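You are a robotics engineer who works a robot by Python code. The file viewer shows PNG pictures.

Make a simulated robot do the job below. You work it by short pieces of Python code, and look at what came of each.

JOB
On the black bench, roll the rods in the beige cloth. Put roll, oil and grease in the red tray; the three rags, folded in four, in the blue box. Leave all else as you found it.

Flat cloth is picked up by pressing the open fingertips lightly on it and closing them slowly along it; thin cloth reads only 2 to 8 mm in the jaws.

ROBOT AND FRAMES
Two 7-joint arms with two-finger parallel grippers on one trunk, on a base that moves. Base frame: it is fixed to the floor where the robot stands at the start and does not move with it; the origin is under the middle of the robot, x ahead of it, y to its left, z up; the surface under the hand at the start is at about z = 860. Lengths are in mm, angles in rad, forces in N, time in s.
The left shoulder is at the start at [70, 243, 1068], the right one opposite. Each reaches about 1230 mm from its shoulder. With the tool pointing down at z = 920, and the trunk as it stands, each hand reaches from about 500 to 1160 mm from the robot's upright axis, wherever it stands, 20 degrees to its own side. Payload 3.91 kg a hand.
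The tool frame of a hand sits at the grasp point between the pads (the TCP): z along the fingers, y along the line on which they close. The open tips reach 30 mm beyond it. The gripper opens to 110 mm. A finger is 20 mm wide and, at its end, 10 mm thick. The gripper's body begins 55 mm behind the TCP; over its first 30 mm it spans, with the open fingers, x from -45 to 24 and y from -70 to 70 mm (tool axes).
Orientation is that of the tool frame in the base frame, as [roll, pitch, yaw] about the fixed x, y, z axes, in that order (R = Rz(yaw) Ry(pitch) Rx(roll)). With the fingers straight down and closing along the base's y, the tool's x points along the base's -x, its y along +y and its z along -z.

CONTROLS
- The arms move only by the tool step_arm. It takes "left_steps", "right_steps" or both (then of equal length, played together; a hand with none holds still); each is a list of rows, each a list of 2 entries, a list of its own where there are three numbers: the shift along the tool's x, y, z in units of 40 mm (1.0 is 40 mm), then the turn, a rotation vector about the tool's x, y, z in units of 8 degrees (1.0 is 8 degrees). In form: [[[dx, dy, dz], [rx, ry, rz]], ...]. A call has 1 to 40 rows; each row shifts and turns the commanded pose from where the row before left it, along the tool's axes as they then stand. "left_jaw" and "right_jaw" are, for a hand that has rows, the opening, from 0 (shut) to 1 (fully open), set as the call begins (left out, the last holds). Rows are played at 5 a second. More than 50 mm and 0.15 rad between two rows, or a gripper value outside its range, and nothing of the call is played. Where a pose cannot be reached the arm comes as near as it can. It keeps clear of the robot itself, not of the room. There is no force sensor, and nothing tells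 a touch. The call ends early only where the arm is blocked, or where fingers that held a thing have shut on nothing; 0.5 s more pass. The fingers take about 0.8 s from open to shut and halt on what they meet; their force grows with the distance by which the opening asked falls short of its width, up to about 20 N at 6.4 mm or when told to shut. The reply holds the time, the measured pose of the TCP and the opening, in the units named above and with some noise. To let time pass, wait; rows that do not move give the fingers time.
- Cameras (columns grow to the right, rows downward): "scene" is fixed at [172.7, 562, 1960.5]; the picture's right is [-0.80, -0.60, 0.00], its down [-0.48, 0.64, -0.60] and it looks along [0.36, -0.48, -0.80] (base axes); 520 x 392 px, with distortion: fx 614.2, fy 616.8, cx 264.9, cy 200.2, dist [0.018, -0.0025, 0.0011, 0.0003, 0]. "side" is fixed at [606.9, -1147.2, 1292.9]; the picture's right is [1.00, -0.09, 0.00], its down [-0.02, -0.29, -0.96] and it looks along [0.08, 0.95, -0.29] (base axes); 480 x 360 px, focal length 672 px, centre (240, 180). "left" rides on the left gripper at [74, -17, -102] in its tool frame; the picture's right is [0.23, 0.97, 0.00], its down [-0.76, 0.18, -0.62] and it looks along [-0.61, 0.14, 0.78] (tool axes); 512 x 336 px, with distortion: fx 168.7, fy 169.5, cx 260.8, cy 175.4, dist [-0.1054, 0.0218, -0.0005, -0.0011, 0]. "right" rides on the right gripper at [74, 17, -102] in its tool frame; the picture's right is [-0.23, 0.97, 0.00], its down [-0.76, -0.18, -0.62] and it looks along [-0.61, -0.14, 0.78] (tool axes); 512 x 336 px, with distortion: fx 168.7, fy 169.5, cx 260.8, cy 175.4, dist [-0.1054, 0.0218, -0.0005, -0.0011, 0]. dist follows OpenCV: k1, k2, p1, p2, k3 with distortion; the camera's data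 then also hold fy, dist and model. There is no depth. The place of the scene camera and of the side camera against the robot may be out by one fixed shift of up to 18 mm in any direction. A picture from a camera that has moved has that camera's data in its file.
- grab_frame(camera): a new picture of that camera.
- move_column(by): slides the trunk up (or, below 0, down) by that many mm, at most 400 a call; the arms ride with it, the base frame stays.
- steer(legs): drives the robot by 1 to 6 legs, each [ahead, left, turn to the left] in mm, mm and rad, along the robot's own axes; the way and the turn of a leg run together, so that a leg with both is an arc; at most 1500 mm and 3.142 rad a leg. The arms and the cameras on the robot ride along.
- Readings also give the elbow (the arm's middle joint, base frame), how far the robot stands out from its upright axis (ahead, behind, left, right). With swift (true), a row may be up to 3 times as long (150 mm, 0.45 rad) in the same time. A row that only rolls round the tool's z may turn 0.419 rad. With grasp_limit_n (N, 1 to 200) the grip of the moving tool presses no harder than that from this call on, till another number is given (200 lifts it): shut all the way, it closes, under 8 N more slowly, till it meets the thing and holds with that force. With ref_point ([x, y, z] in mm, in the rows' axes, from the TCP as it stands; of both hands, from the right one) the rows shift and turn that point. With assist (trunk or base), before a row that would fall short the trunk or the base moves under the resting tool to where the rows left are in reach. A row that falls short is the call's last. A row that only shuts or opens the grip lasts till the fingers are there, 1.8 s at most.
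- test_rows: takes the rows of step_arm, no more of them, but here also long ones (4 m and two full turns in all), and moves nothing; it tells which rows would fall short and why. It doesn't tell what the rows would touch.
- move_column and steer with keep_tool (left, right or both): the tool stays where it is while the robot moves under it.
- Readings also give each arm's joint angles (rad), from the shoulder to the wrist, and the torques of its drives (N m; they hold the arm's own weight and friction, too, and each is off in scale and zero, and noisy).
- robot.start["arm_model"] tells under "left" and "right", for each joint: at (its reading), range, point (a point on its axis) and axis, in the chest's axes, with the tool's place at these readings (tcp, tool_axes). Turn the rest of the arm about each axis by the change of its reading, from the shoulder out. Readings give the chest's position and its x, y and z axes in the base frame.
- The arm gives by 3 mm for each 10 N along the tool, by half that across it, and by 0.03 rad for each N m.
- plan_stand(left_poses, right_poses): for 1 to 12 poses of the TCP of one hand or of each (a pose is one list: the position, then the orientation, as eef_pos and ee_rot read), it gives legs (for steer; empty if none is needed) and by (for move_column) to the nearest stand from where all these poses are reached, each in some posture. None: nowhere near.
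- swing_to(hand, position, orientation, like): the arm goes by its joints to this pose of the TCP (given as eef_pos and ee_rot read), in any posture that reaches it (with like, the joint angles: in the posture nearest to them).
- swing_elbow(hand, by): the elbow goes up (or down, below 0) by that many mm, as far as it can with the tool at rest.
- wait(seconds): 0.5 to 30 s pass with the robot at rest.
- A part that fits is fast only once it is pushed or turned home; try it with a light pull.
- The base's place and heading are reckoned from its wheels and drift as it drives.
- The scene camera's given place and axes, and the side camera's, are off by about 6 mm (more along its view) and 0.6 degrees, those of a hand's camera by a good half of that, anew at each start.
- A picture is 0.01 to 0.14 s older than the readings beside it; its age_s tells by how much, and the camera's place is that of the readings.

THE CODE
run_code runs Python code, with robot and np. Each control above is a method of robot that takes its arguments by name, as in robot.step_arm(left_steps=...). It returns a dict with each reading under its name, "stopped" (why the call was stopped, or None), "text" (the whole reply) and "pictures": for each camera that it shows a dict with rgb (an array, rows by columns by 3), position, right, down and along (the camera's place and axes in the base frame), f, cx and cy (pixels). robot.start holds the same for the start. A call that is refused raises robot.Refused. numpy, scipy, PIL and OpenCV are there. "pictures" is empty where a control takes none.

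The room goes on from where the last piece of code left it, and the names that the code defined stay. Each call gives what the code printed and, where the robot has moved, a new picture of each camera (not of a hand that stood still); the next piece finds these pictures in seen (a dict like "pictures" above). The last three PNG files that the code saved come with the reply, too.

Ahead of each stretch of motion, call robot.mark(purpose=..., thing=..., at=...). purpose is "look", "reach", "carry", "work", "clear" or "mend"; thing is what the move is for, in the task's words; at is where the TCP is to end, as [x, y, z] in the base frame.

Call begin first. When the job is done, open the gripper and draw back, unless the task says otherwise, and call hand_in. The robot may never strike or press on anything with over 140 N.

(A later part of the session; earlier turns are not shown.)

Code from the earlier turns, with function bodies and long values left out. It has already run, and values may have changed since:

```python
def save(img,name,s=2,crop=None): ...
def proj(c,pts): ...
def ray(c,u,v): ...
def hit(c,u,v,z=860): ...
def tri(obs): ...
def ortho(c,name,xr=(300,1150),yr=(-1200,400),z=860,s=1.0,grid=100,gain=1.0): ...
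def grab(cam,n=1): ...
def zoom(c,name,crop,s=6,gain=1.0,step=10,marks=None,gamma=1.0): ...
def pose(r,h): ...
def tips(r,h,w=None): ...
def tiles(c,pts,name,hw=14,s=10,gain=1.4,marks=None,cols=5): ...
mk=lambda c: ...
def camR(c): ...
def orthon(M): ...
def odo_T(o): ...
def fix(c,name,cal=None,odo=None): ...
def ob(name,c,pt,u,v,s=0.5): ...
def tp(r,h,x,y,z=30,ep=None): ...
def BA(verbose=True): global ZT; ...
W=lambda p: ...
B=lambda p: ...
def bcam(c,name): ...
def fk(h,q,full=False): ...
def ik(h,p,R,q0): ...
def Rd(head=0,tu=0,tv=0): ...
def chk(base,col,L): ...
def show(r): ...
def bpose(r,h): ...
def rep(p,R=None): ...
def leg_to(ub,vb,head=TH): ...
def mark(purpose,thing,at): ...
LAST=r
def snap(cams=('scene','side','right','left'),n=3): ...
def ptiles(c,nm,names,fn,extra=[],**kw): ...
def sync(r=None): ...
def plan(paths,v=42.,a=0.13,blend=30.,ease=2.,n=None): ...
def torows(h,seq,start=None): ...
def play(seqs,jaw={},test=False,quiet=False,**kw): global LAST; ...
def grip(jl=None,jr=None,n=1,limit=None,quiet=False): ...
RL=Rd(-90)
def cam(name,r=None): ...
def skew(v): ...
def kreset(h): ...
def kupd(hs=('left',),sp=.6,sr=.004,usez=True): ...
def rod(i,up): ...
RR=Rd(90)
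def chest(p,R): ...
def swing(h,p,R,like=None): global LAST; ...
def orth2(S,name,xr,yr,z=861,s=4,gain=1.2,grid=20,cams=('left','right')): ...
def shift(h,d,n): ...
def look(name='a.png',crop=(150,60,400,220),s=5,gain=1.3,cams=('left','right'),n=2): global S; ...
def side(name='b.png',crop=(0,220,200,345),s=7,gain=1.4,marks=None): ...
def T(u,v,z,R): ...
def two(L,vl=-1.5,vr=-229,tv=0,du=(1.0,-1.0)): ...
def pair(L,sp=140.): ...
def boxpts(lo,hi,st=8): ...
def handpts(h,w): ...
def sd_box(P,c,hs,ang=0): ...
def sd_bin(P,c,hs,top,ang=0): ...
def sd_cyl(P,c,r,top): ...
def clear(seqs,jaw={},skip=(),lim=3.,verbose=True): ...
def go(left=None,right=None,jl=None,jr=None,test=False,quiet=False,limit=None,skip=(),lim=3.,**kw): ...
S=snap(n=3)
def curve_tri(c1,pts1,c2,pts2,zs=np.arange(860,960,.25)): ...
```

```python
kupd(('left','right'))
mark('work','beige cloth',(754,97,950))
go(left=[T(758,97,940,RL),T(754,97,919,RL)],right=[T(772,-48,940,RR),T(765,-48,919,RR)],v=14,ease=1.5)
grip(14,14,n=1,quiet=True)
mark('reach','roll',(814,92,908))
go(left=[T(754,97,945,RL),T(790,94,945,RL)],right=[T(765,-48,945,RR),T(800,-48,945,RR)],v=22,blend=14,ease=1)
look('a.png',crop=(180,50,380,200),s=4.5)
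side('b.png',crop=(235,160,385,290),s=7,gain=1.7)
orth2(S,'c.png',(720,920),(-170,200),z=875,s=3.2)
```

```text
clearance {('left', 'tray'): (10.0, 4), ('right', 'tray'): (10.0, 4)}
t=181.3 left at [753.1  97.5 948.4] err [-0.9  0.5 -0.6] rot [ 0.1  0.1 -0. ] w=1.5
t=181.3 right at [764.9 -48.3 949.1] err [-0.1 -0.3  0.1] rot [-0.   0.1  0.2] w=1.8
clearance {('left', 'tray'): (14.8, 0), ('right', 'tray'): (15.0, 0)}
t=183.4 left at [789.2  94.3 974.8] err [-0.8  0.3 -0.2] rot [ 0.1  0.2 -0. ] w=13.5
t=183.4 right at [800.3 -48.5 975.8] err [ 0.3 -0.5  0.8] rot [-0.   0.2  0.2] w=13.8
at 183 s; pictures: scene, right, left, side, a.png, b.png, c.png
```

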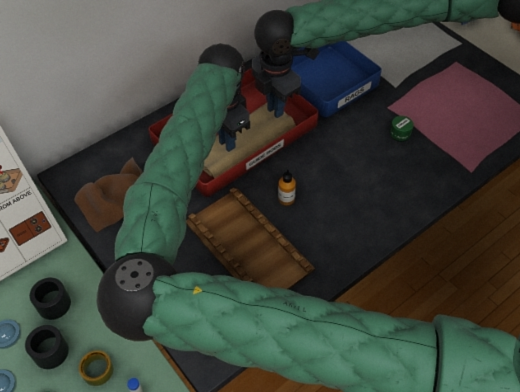

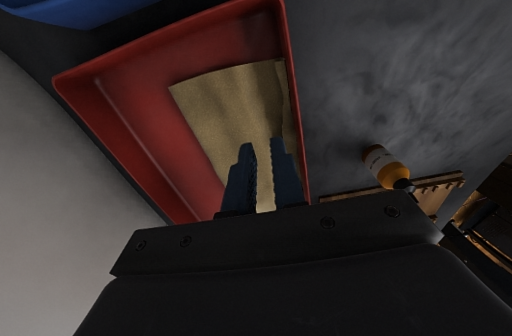

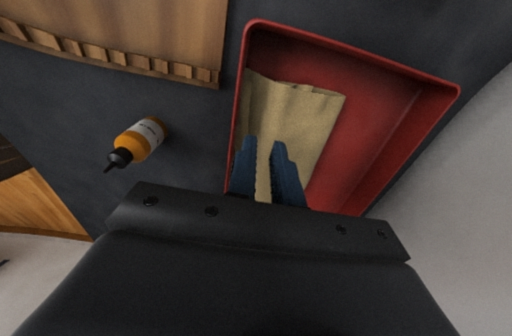

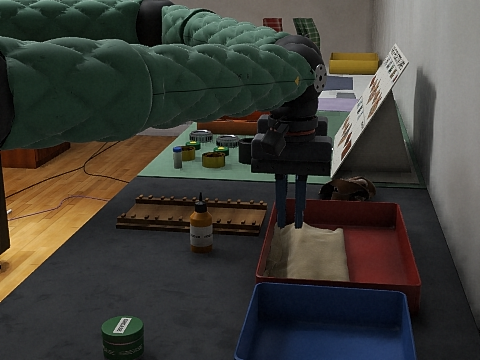

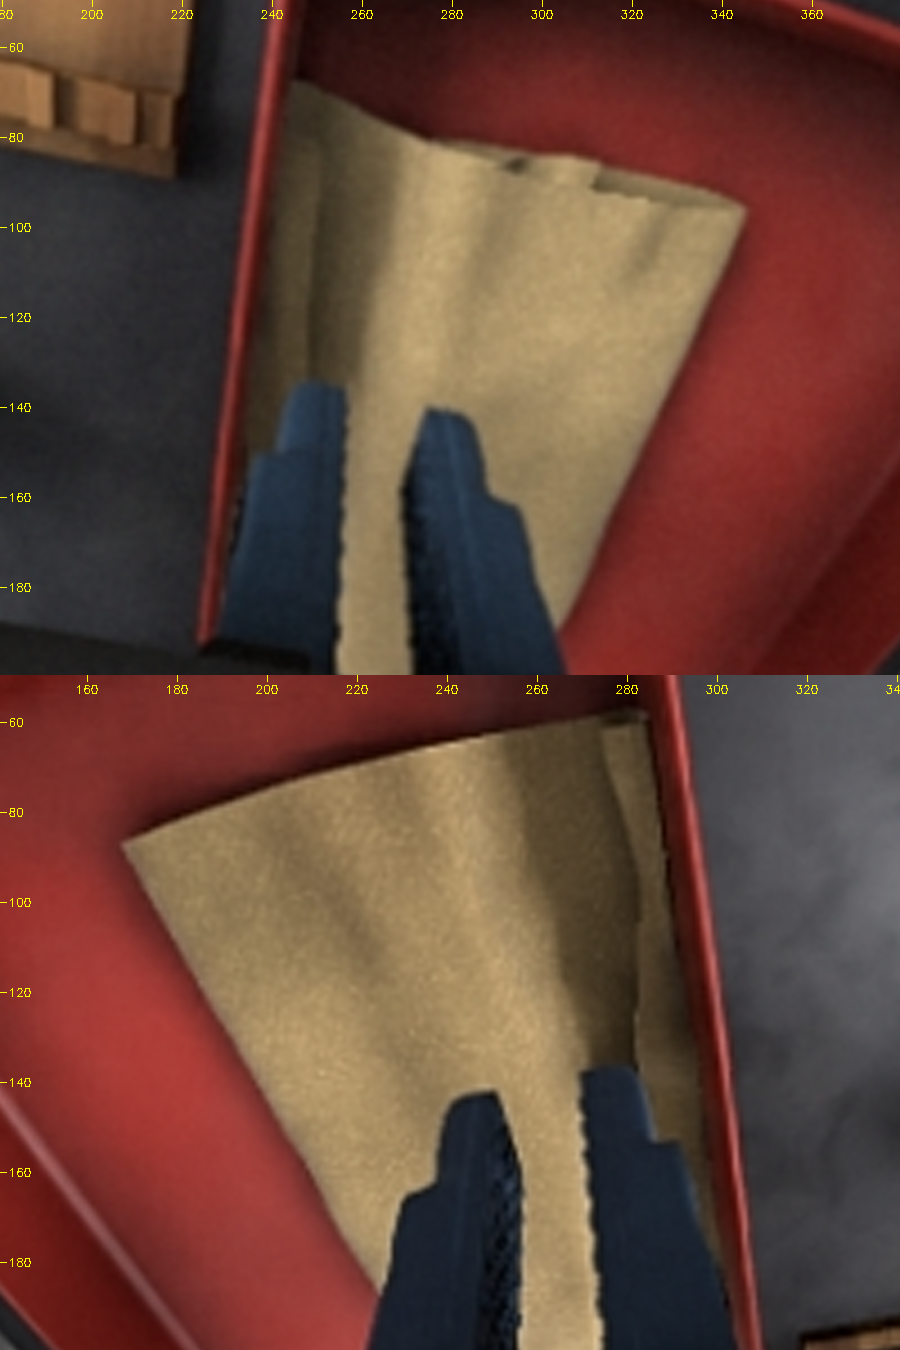

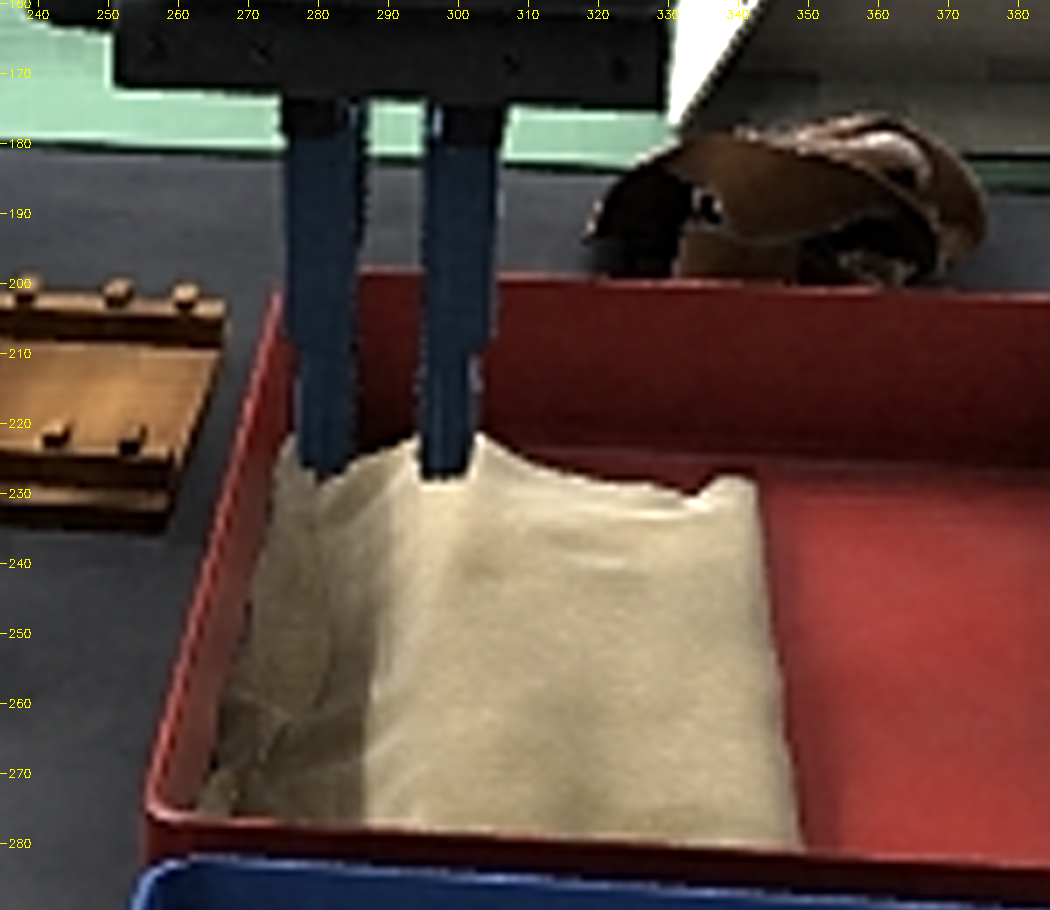

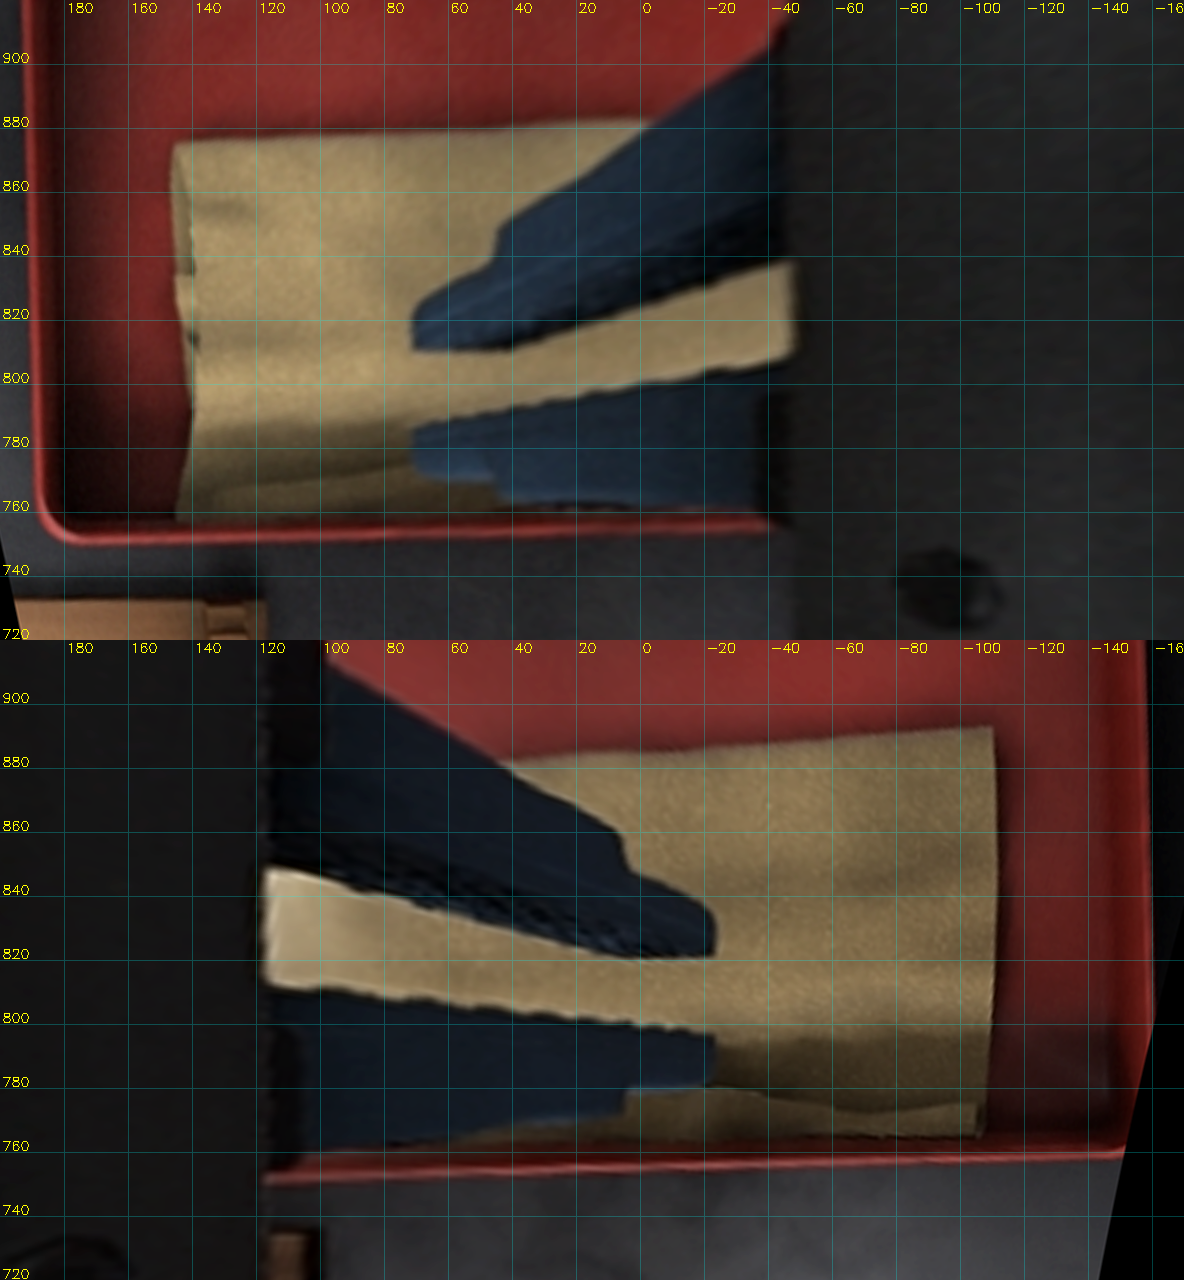

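```python
kupd(('left','right'))
go(left=[T(814,92,900,RL),T(814,92,878,RL)],right=[T(823,-48,900,RR),T(823,-48,878,RR)],jl=0,jr=0,v=[22,8],blend=10,ease=1.5)
look('a.png',crop=(150,40,400,220),s=3.6)
side('b.png',crop=(235,160,385,290),s=7,gain=1.7)
```

```text
clearance {}
t=185.2 left at [813.7  92.1 907.8] err [-0.3  0.1 -0.2] rot [ 0.   0.2 -0. ] w=0.0
t=185.2 right at [823.3 -48.6 908.3] err [ 0.3 -0.6  0.3] rot [-0.1  0.2  0.2] w=0.0
at 186 s; pictures: scene, right, left, side, a.png, b.png
```

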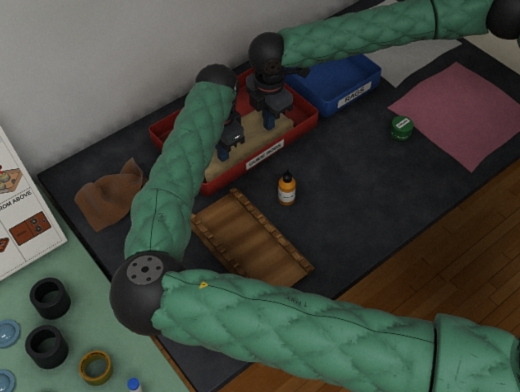

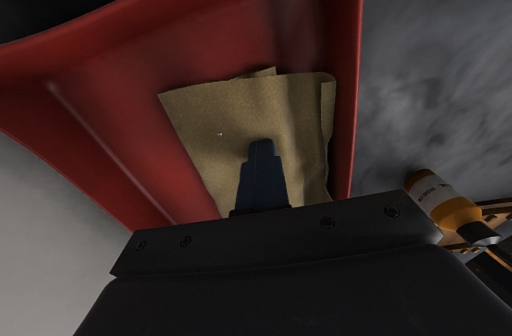

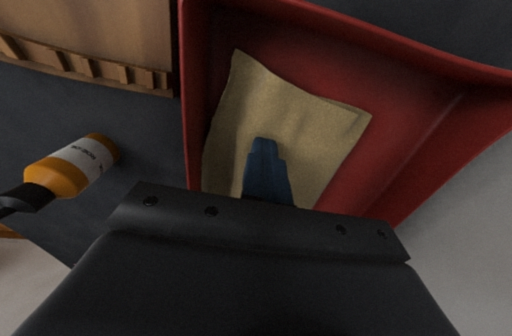

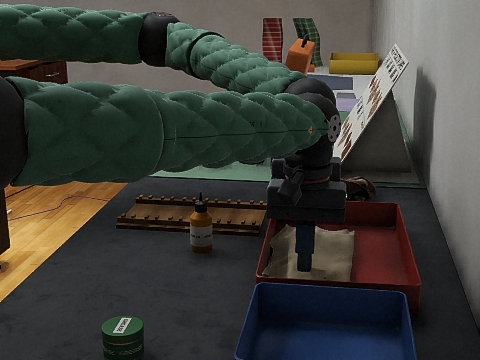

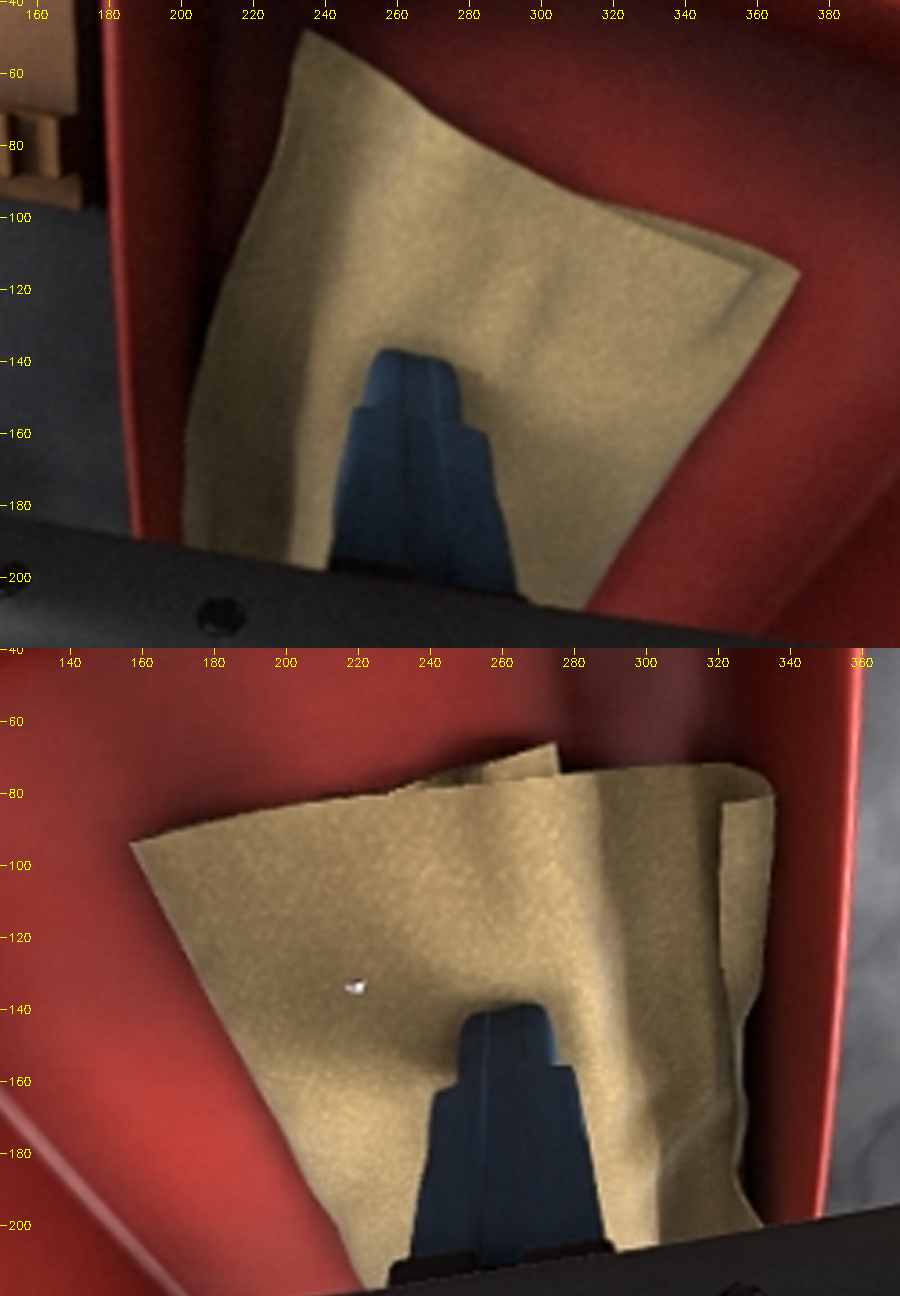

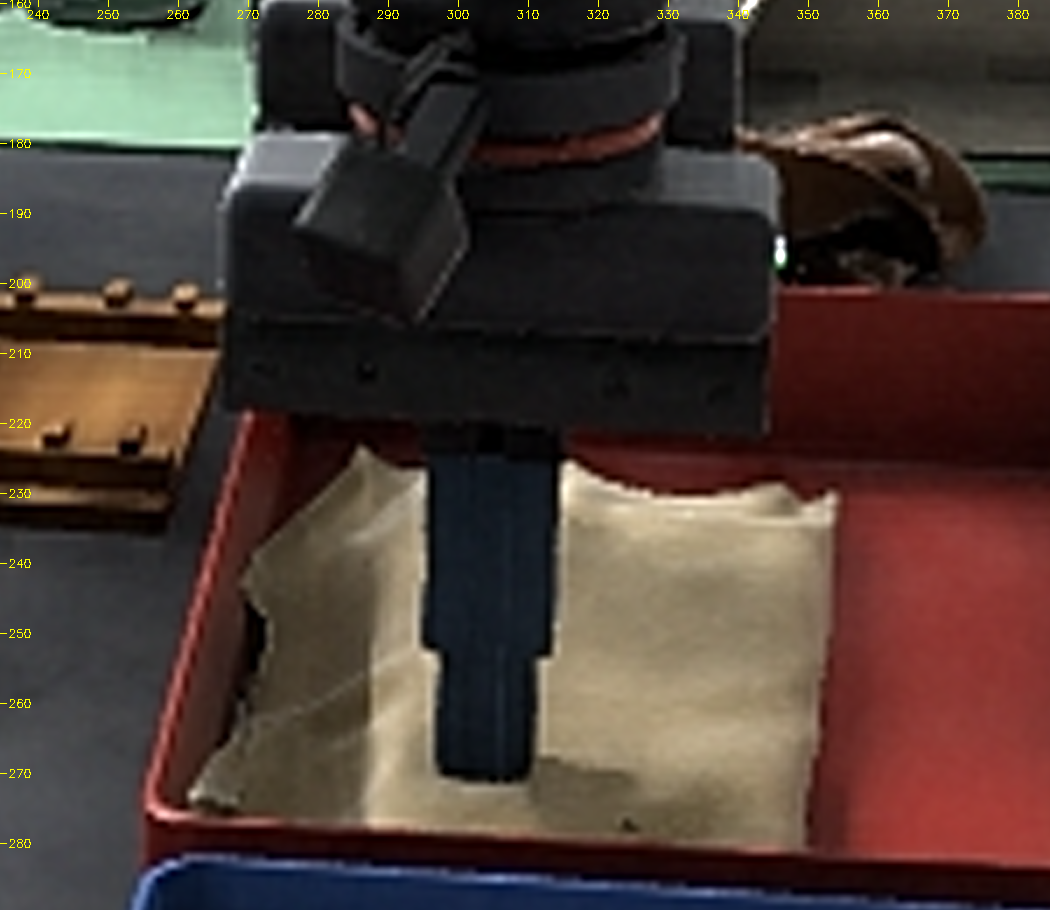

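```python
S=snap(n=3)
cs=bcam(S['side'],'side');cr=bcam(S['right'],'right');cl=bcam(S['left'],'left');cc=bcam(S['scene'],'scene')
print(tri([(cs,324.3,277.3),(cr,219.3,133.8)]))
orth2(S,'c.png',(740,920),(-170,200),z=877,s=3.4)
zoom(S['scene'],'a.png',(190,85,320,185),s=9,gain=1.7,step=10)
print(bpose(LAST,'left')[0],bpose(LAST,'right')[0])
```

```text
(array([854.3 , -70.62, 876.26]), [0.960128505588321, 0.960128505588541])
[813.67  92.11 907.8 ] [823.32 -48.64 908.3 ]
at 186 s; pictures: c.png, a.png
```

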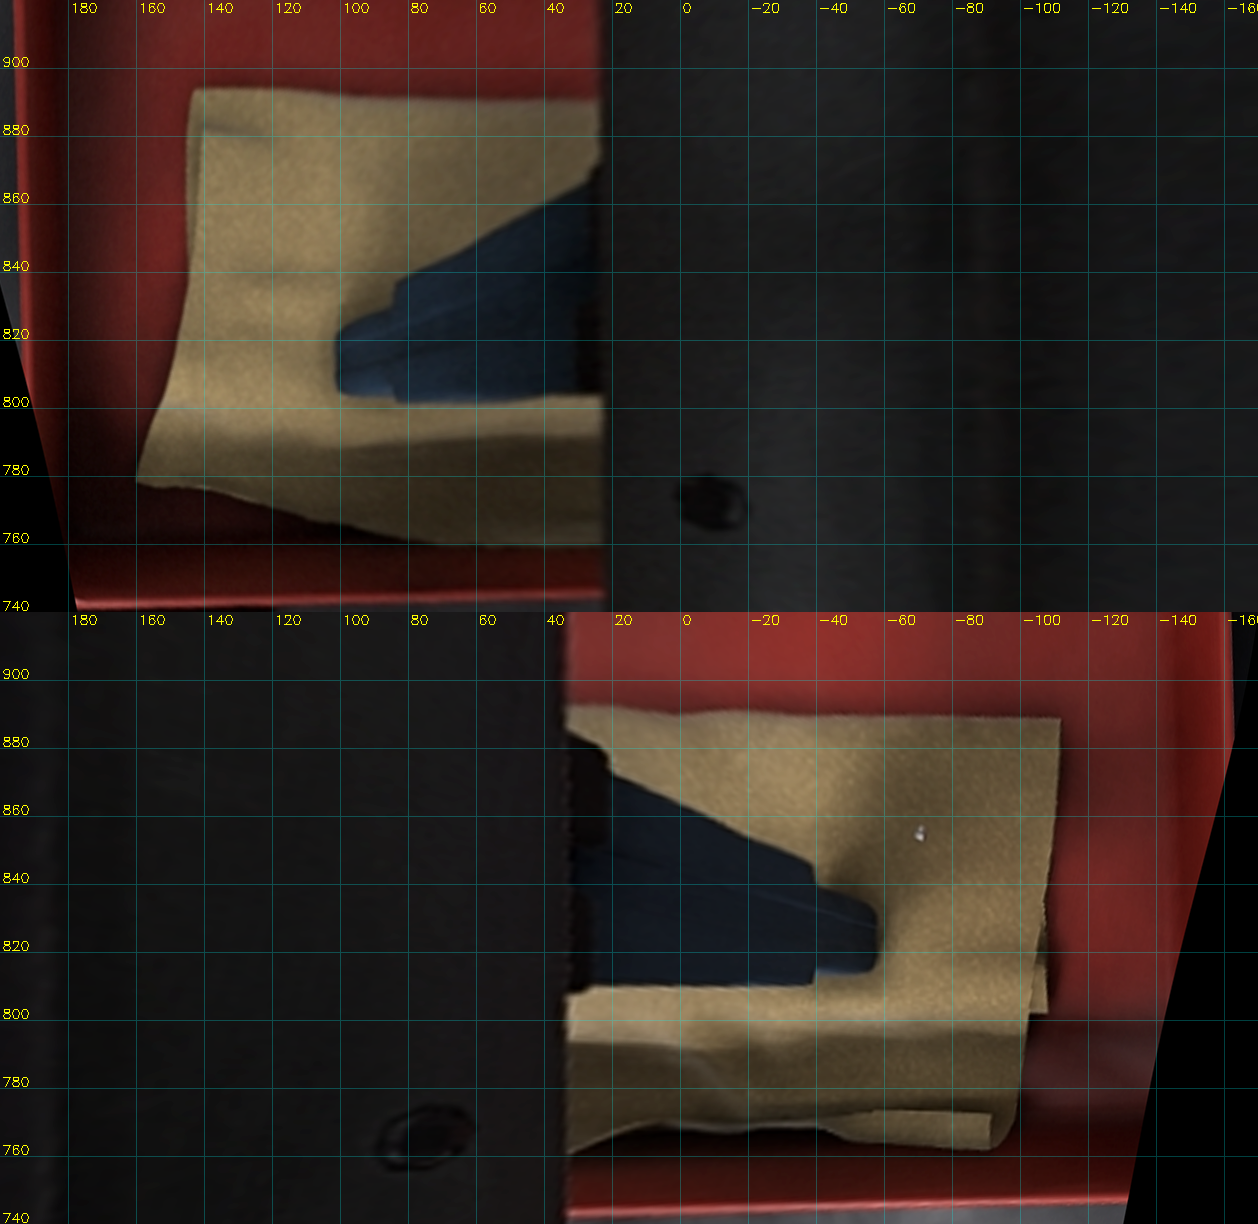

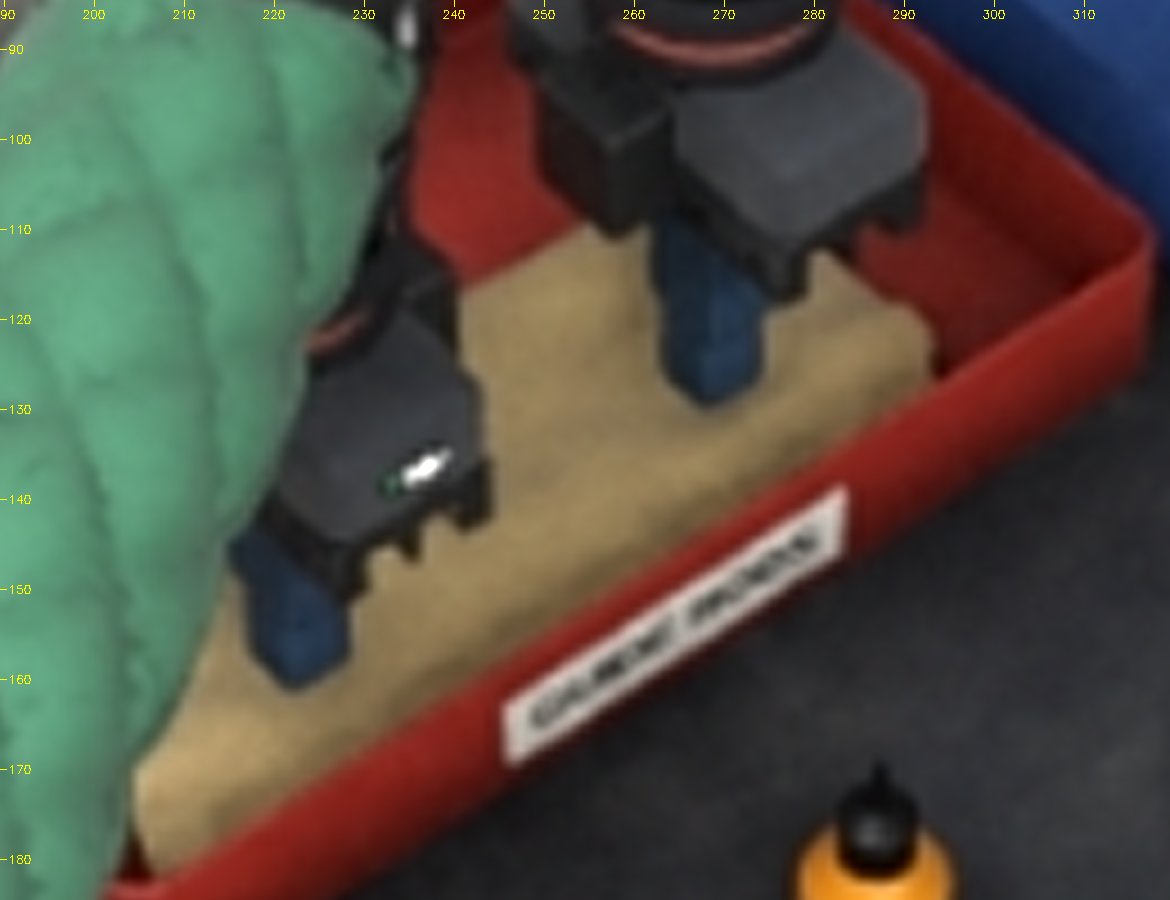

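```python
mark('work','roll',(905,92,906))
go(left=[T(815,92,875.8,RL),T(859,92,875.8,RL)],right=[T(824,-48,875.8,RR),T(868,-48,875.8,RR)],v=[2,7],blend=1,ease=1)
S=snap(n=2)
orth2(S,'c.png',(760,960),(-170,200),z=875,s=3.2)
zoom(S['side'],'b.png',(245,200,405,290),s=7,gain=1.7)
```

```text
clearance {}
STOPPED time_s: 188.3
left_eef_pos: [844.8, -114.9, 922.2]
left_ee_rot: [3.14, 0.005, 1.328]
left_gripper_width: 0.0
left_joint angles: [1.496, 0.634, -1.623, 1.449, 1.517, -1.456, -0.747]
left_joint torques: [46.49, 2.03, 16.36, 4.8, 0.25, -0.51, 0.12]
left_elbow: [561.0, 304.0, 1176.0]
right_eef_pos: [820.8, -254.9, 909.4]
right_ee_rot: [-3.142, 0.0, -1.812]
right_gripper_width: 0.0
right_joint angles: [1.501, 0.251, -1.66, 1.237, 1.532, -1.44, -0.585]
right_joint torques: [50.79, -4.03, 17.44, -0.78, -0.12, 0.1, 0.14]
right_elbow: [420.0, -562.0, 1172.0]
left joints allow a turn about the tool's z of: [2.094, -3.665]
right joints allow a turn about the tool's z of: [3.665, -2.269]
trunk travel left (down, up): [-658.0, 282.0]
robot x, y, heading: [-79.9, -85.0, -0.246]
stands out: [980.0, 270.0, 620.0, 430.0]
chest position: [-67.4, -85.3, 1211.8]
chest axes: [[0.9694, -0.2451, -0.0103], [0.2
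t=188.3 stopped=stopped in row 9 (left hand): the arm was blocked; the commanded pose is now the measured one
 left [848.   92.4 922.2] z-axis [ 0. -0. -1.] x-axis [-0.  1. -0.] w=0.0
 right [858.6 -49.2 909.4] z-axis [-0. -0. -1.] x-axis [ 0. -1.  0.] w=0.0
Traceback (most recent call last):
  File "code67", line 3, in <module>
    go(left=[T(815,92,875.8,RL),T(859,92,875.8,RL)],right=[T(824,-48,875.8,RR),T(868,-48,875.8,RR)],v=[2,7],blend=1,ease=1)
    ~~^^^^^^^^^^^^^^^^^^^^^^^^^^^^^^^^^^^^^^^^^^^^^^^^^^^^^^^^^^^^^^^^^^^^^^^^^^^^^^^^^^^^^^^^^^^^^^^^^^^^^^^^^^^^^^^^^^^^^
  File "code51", line 45, in go
    return play(sq,jaw,test,quiet,**({} if limit is None else {'grasp_limit_n':limit}))
  File "code10", line 62, in play
    print('STOPPED',r['text'][:900]);show(r);raise RuntimeError('stopped')
                                             ^^^^^^^^^^^^^^^^^^^^^^^^^^^^^
RuntimeError: stopped
at 188 s; pictures: scene, right, left, side
```

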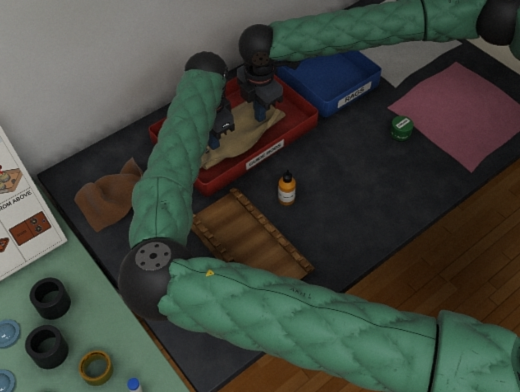

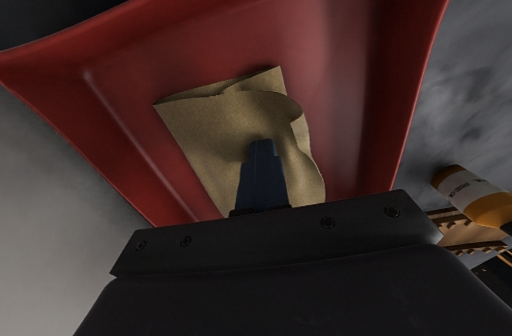

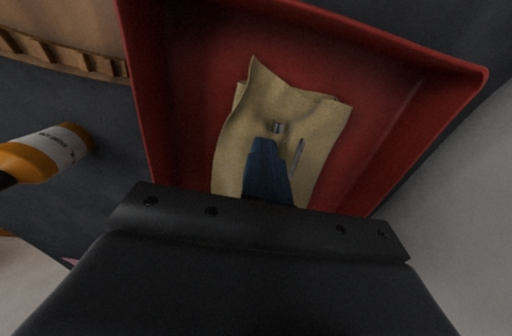

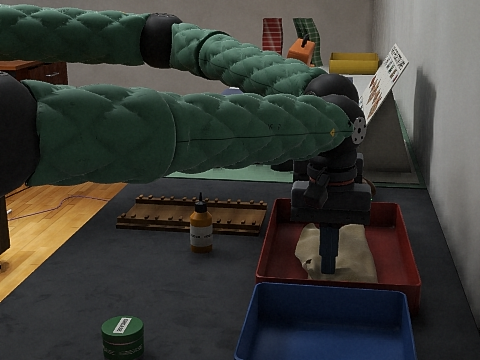

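```python
print(LAST['text'][900:])
sync();kreset('left');kreset('right')
S=snap(n=3)
zoom(S['left'],'a.png',(195,40,370,215),s=6,gain=1.5,step=10)
orth2(S,'c.png',(770,960),(-140,180),z=880,s=3.6)
zoom(S['side'],'b.png',(275,200,405,290),s=8,gain=1.7)
```

```text
451, 0.9695, -0.0014], [0.0104, -0.0011, 0.9999]]
stopped in row 9 (left hand): the arm was blocked; the commanded pose is now the measured one
at 189 s; pictures: a.png, c.png, b.png
```

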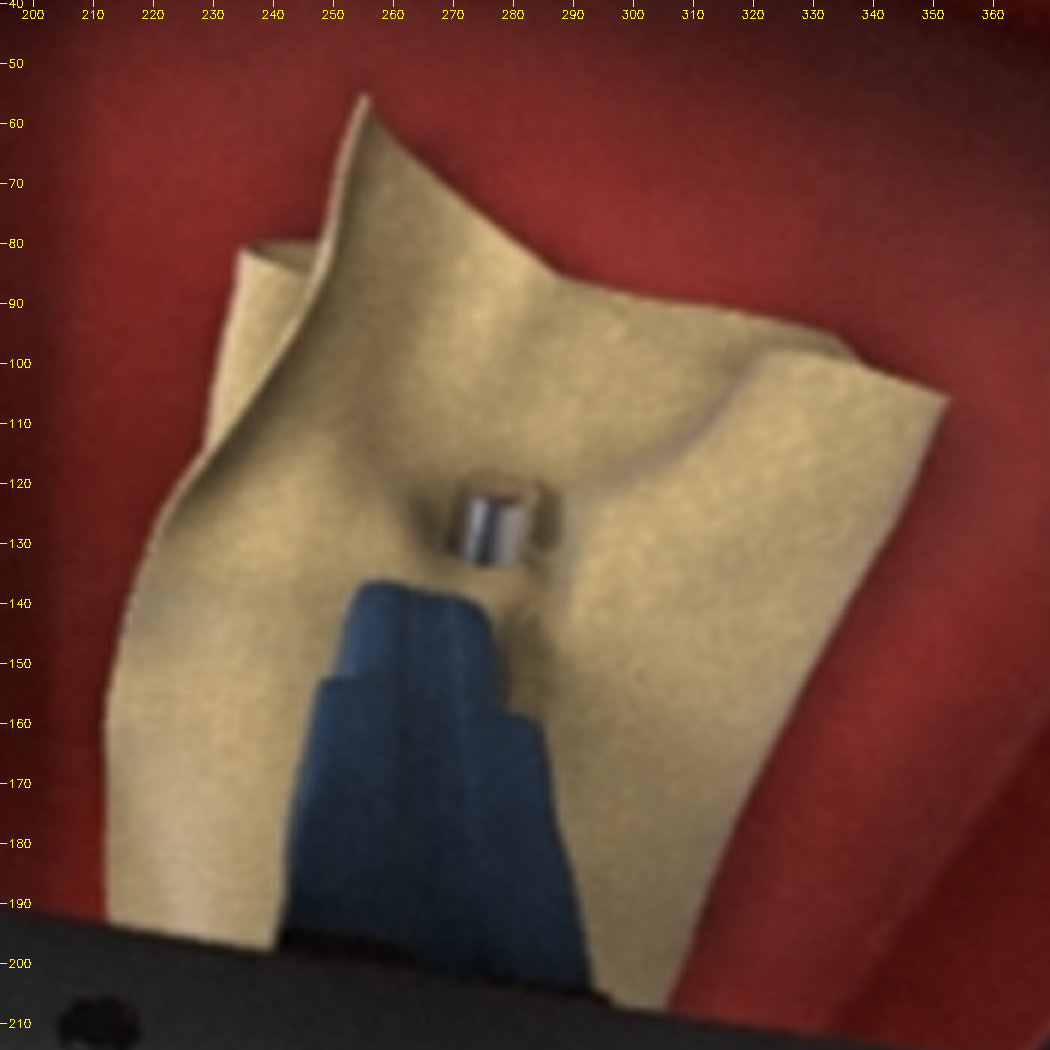

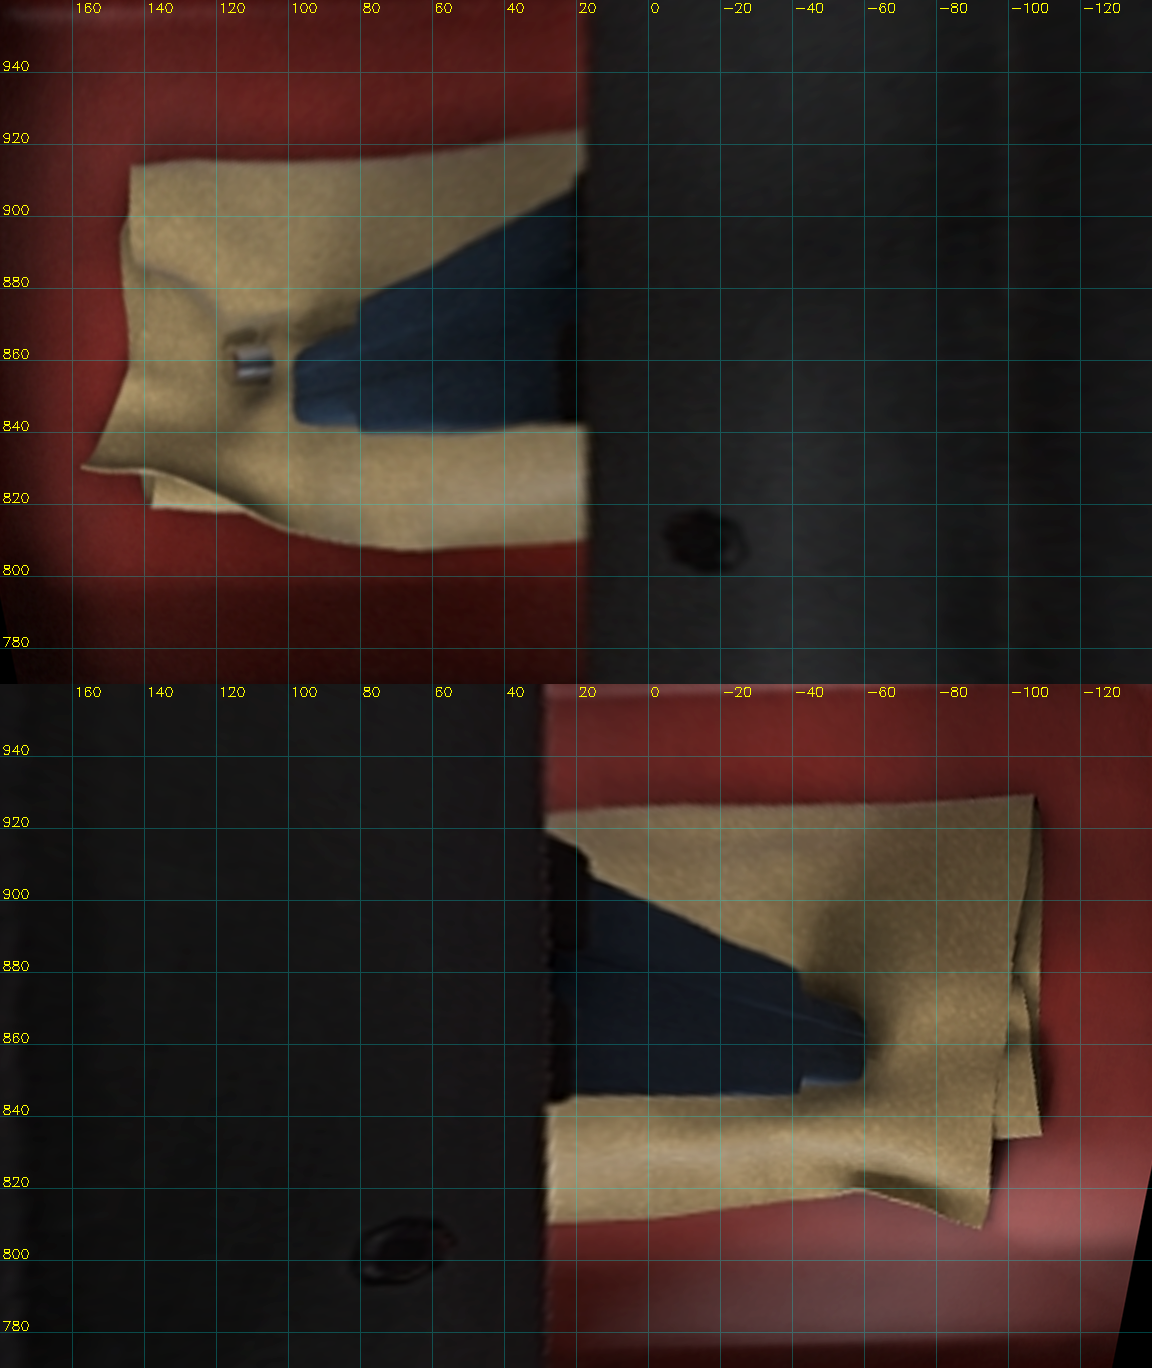

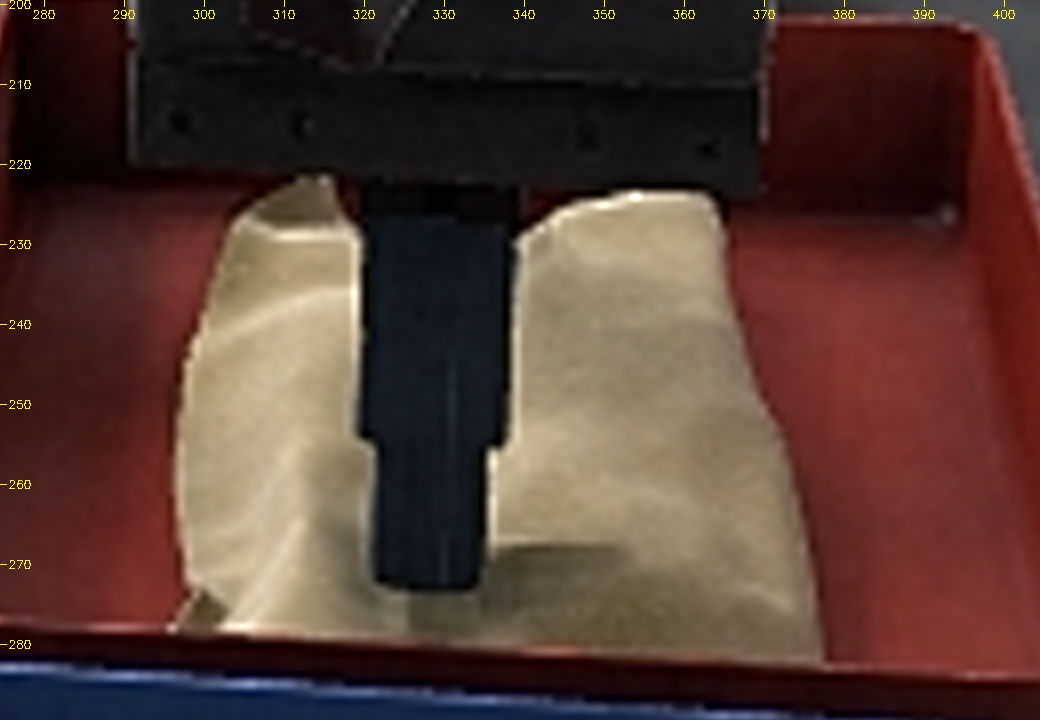

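```python
mark('mend','roll',(846,92,950))
go(left=[T(846,92,920,RL)],right=[T(856,-48,915,RR)],v=8,ease=1.5)
S=snap(n=3)
zoom(S['left'],'a.png',(195,40,370,215),s=6,gain=1.5,step=10)
orth2(S,'c.png',(770,960),(-140,180),z=880,s=3.6)
zoom(S['side'],'b.png',(275,200,405,290),s=8,gain=1.7)
```

```text
clearance {}
t=190.8 left at [849.6  91.1 942.5] err [ 3.6 -0.9 -7.5] rot [-0.4 -0.3 -0. ] w=0.0
t=190.8 right at [855.8 -46.8 942. ] err [-0.2  1.2 -3. ] rot [-0.   0.1  0.1] w=0.0
at 191 s; pictures: scene, right, left, side, a.png, c.png, b.png
```

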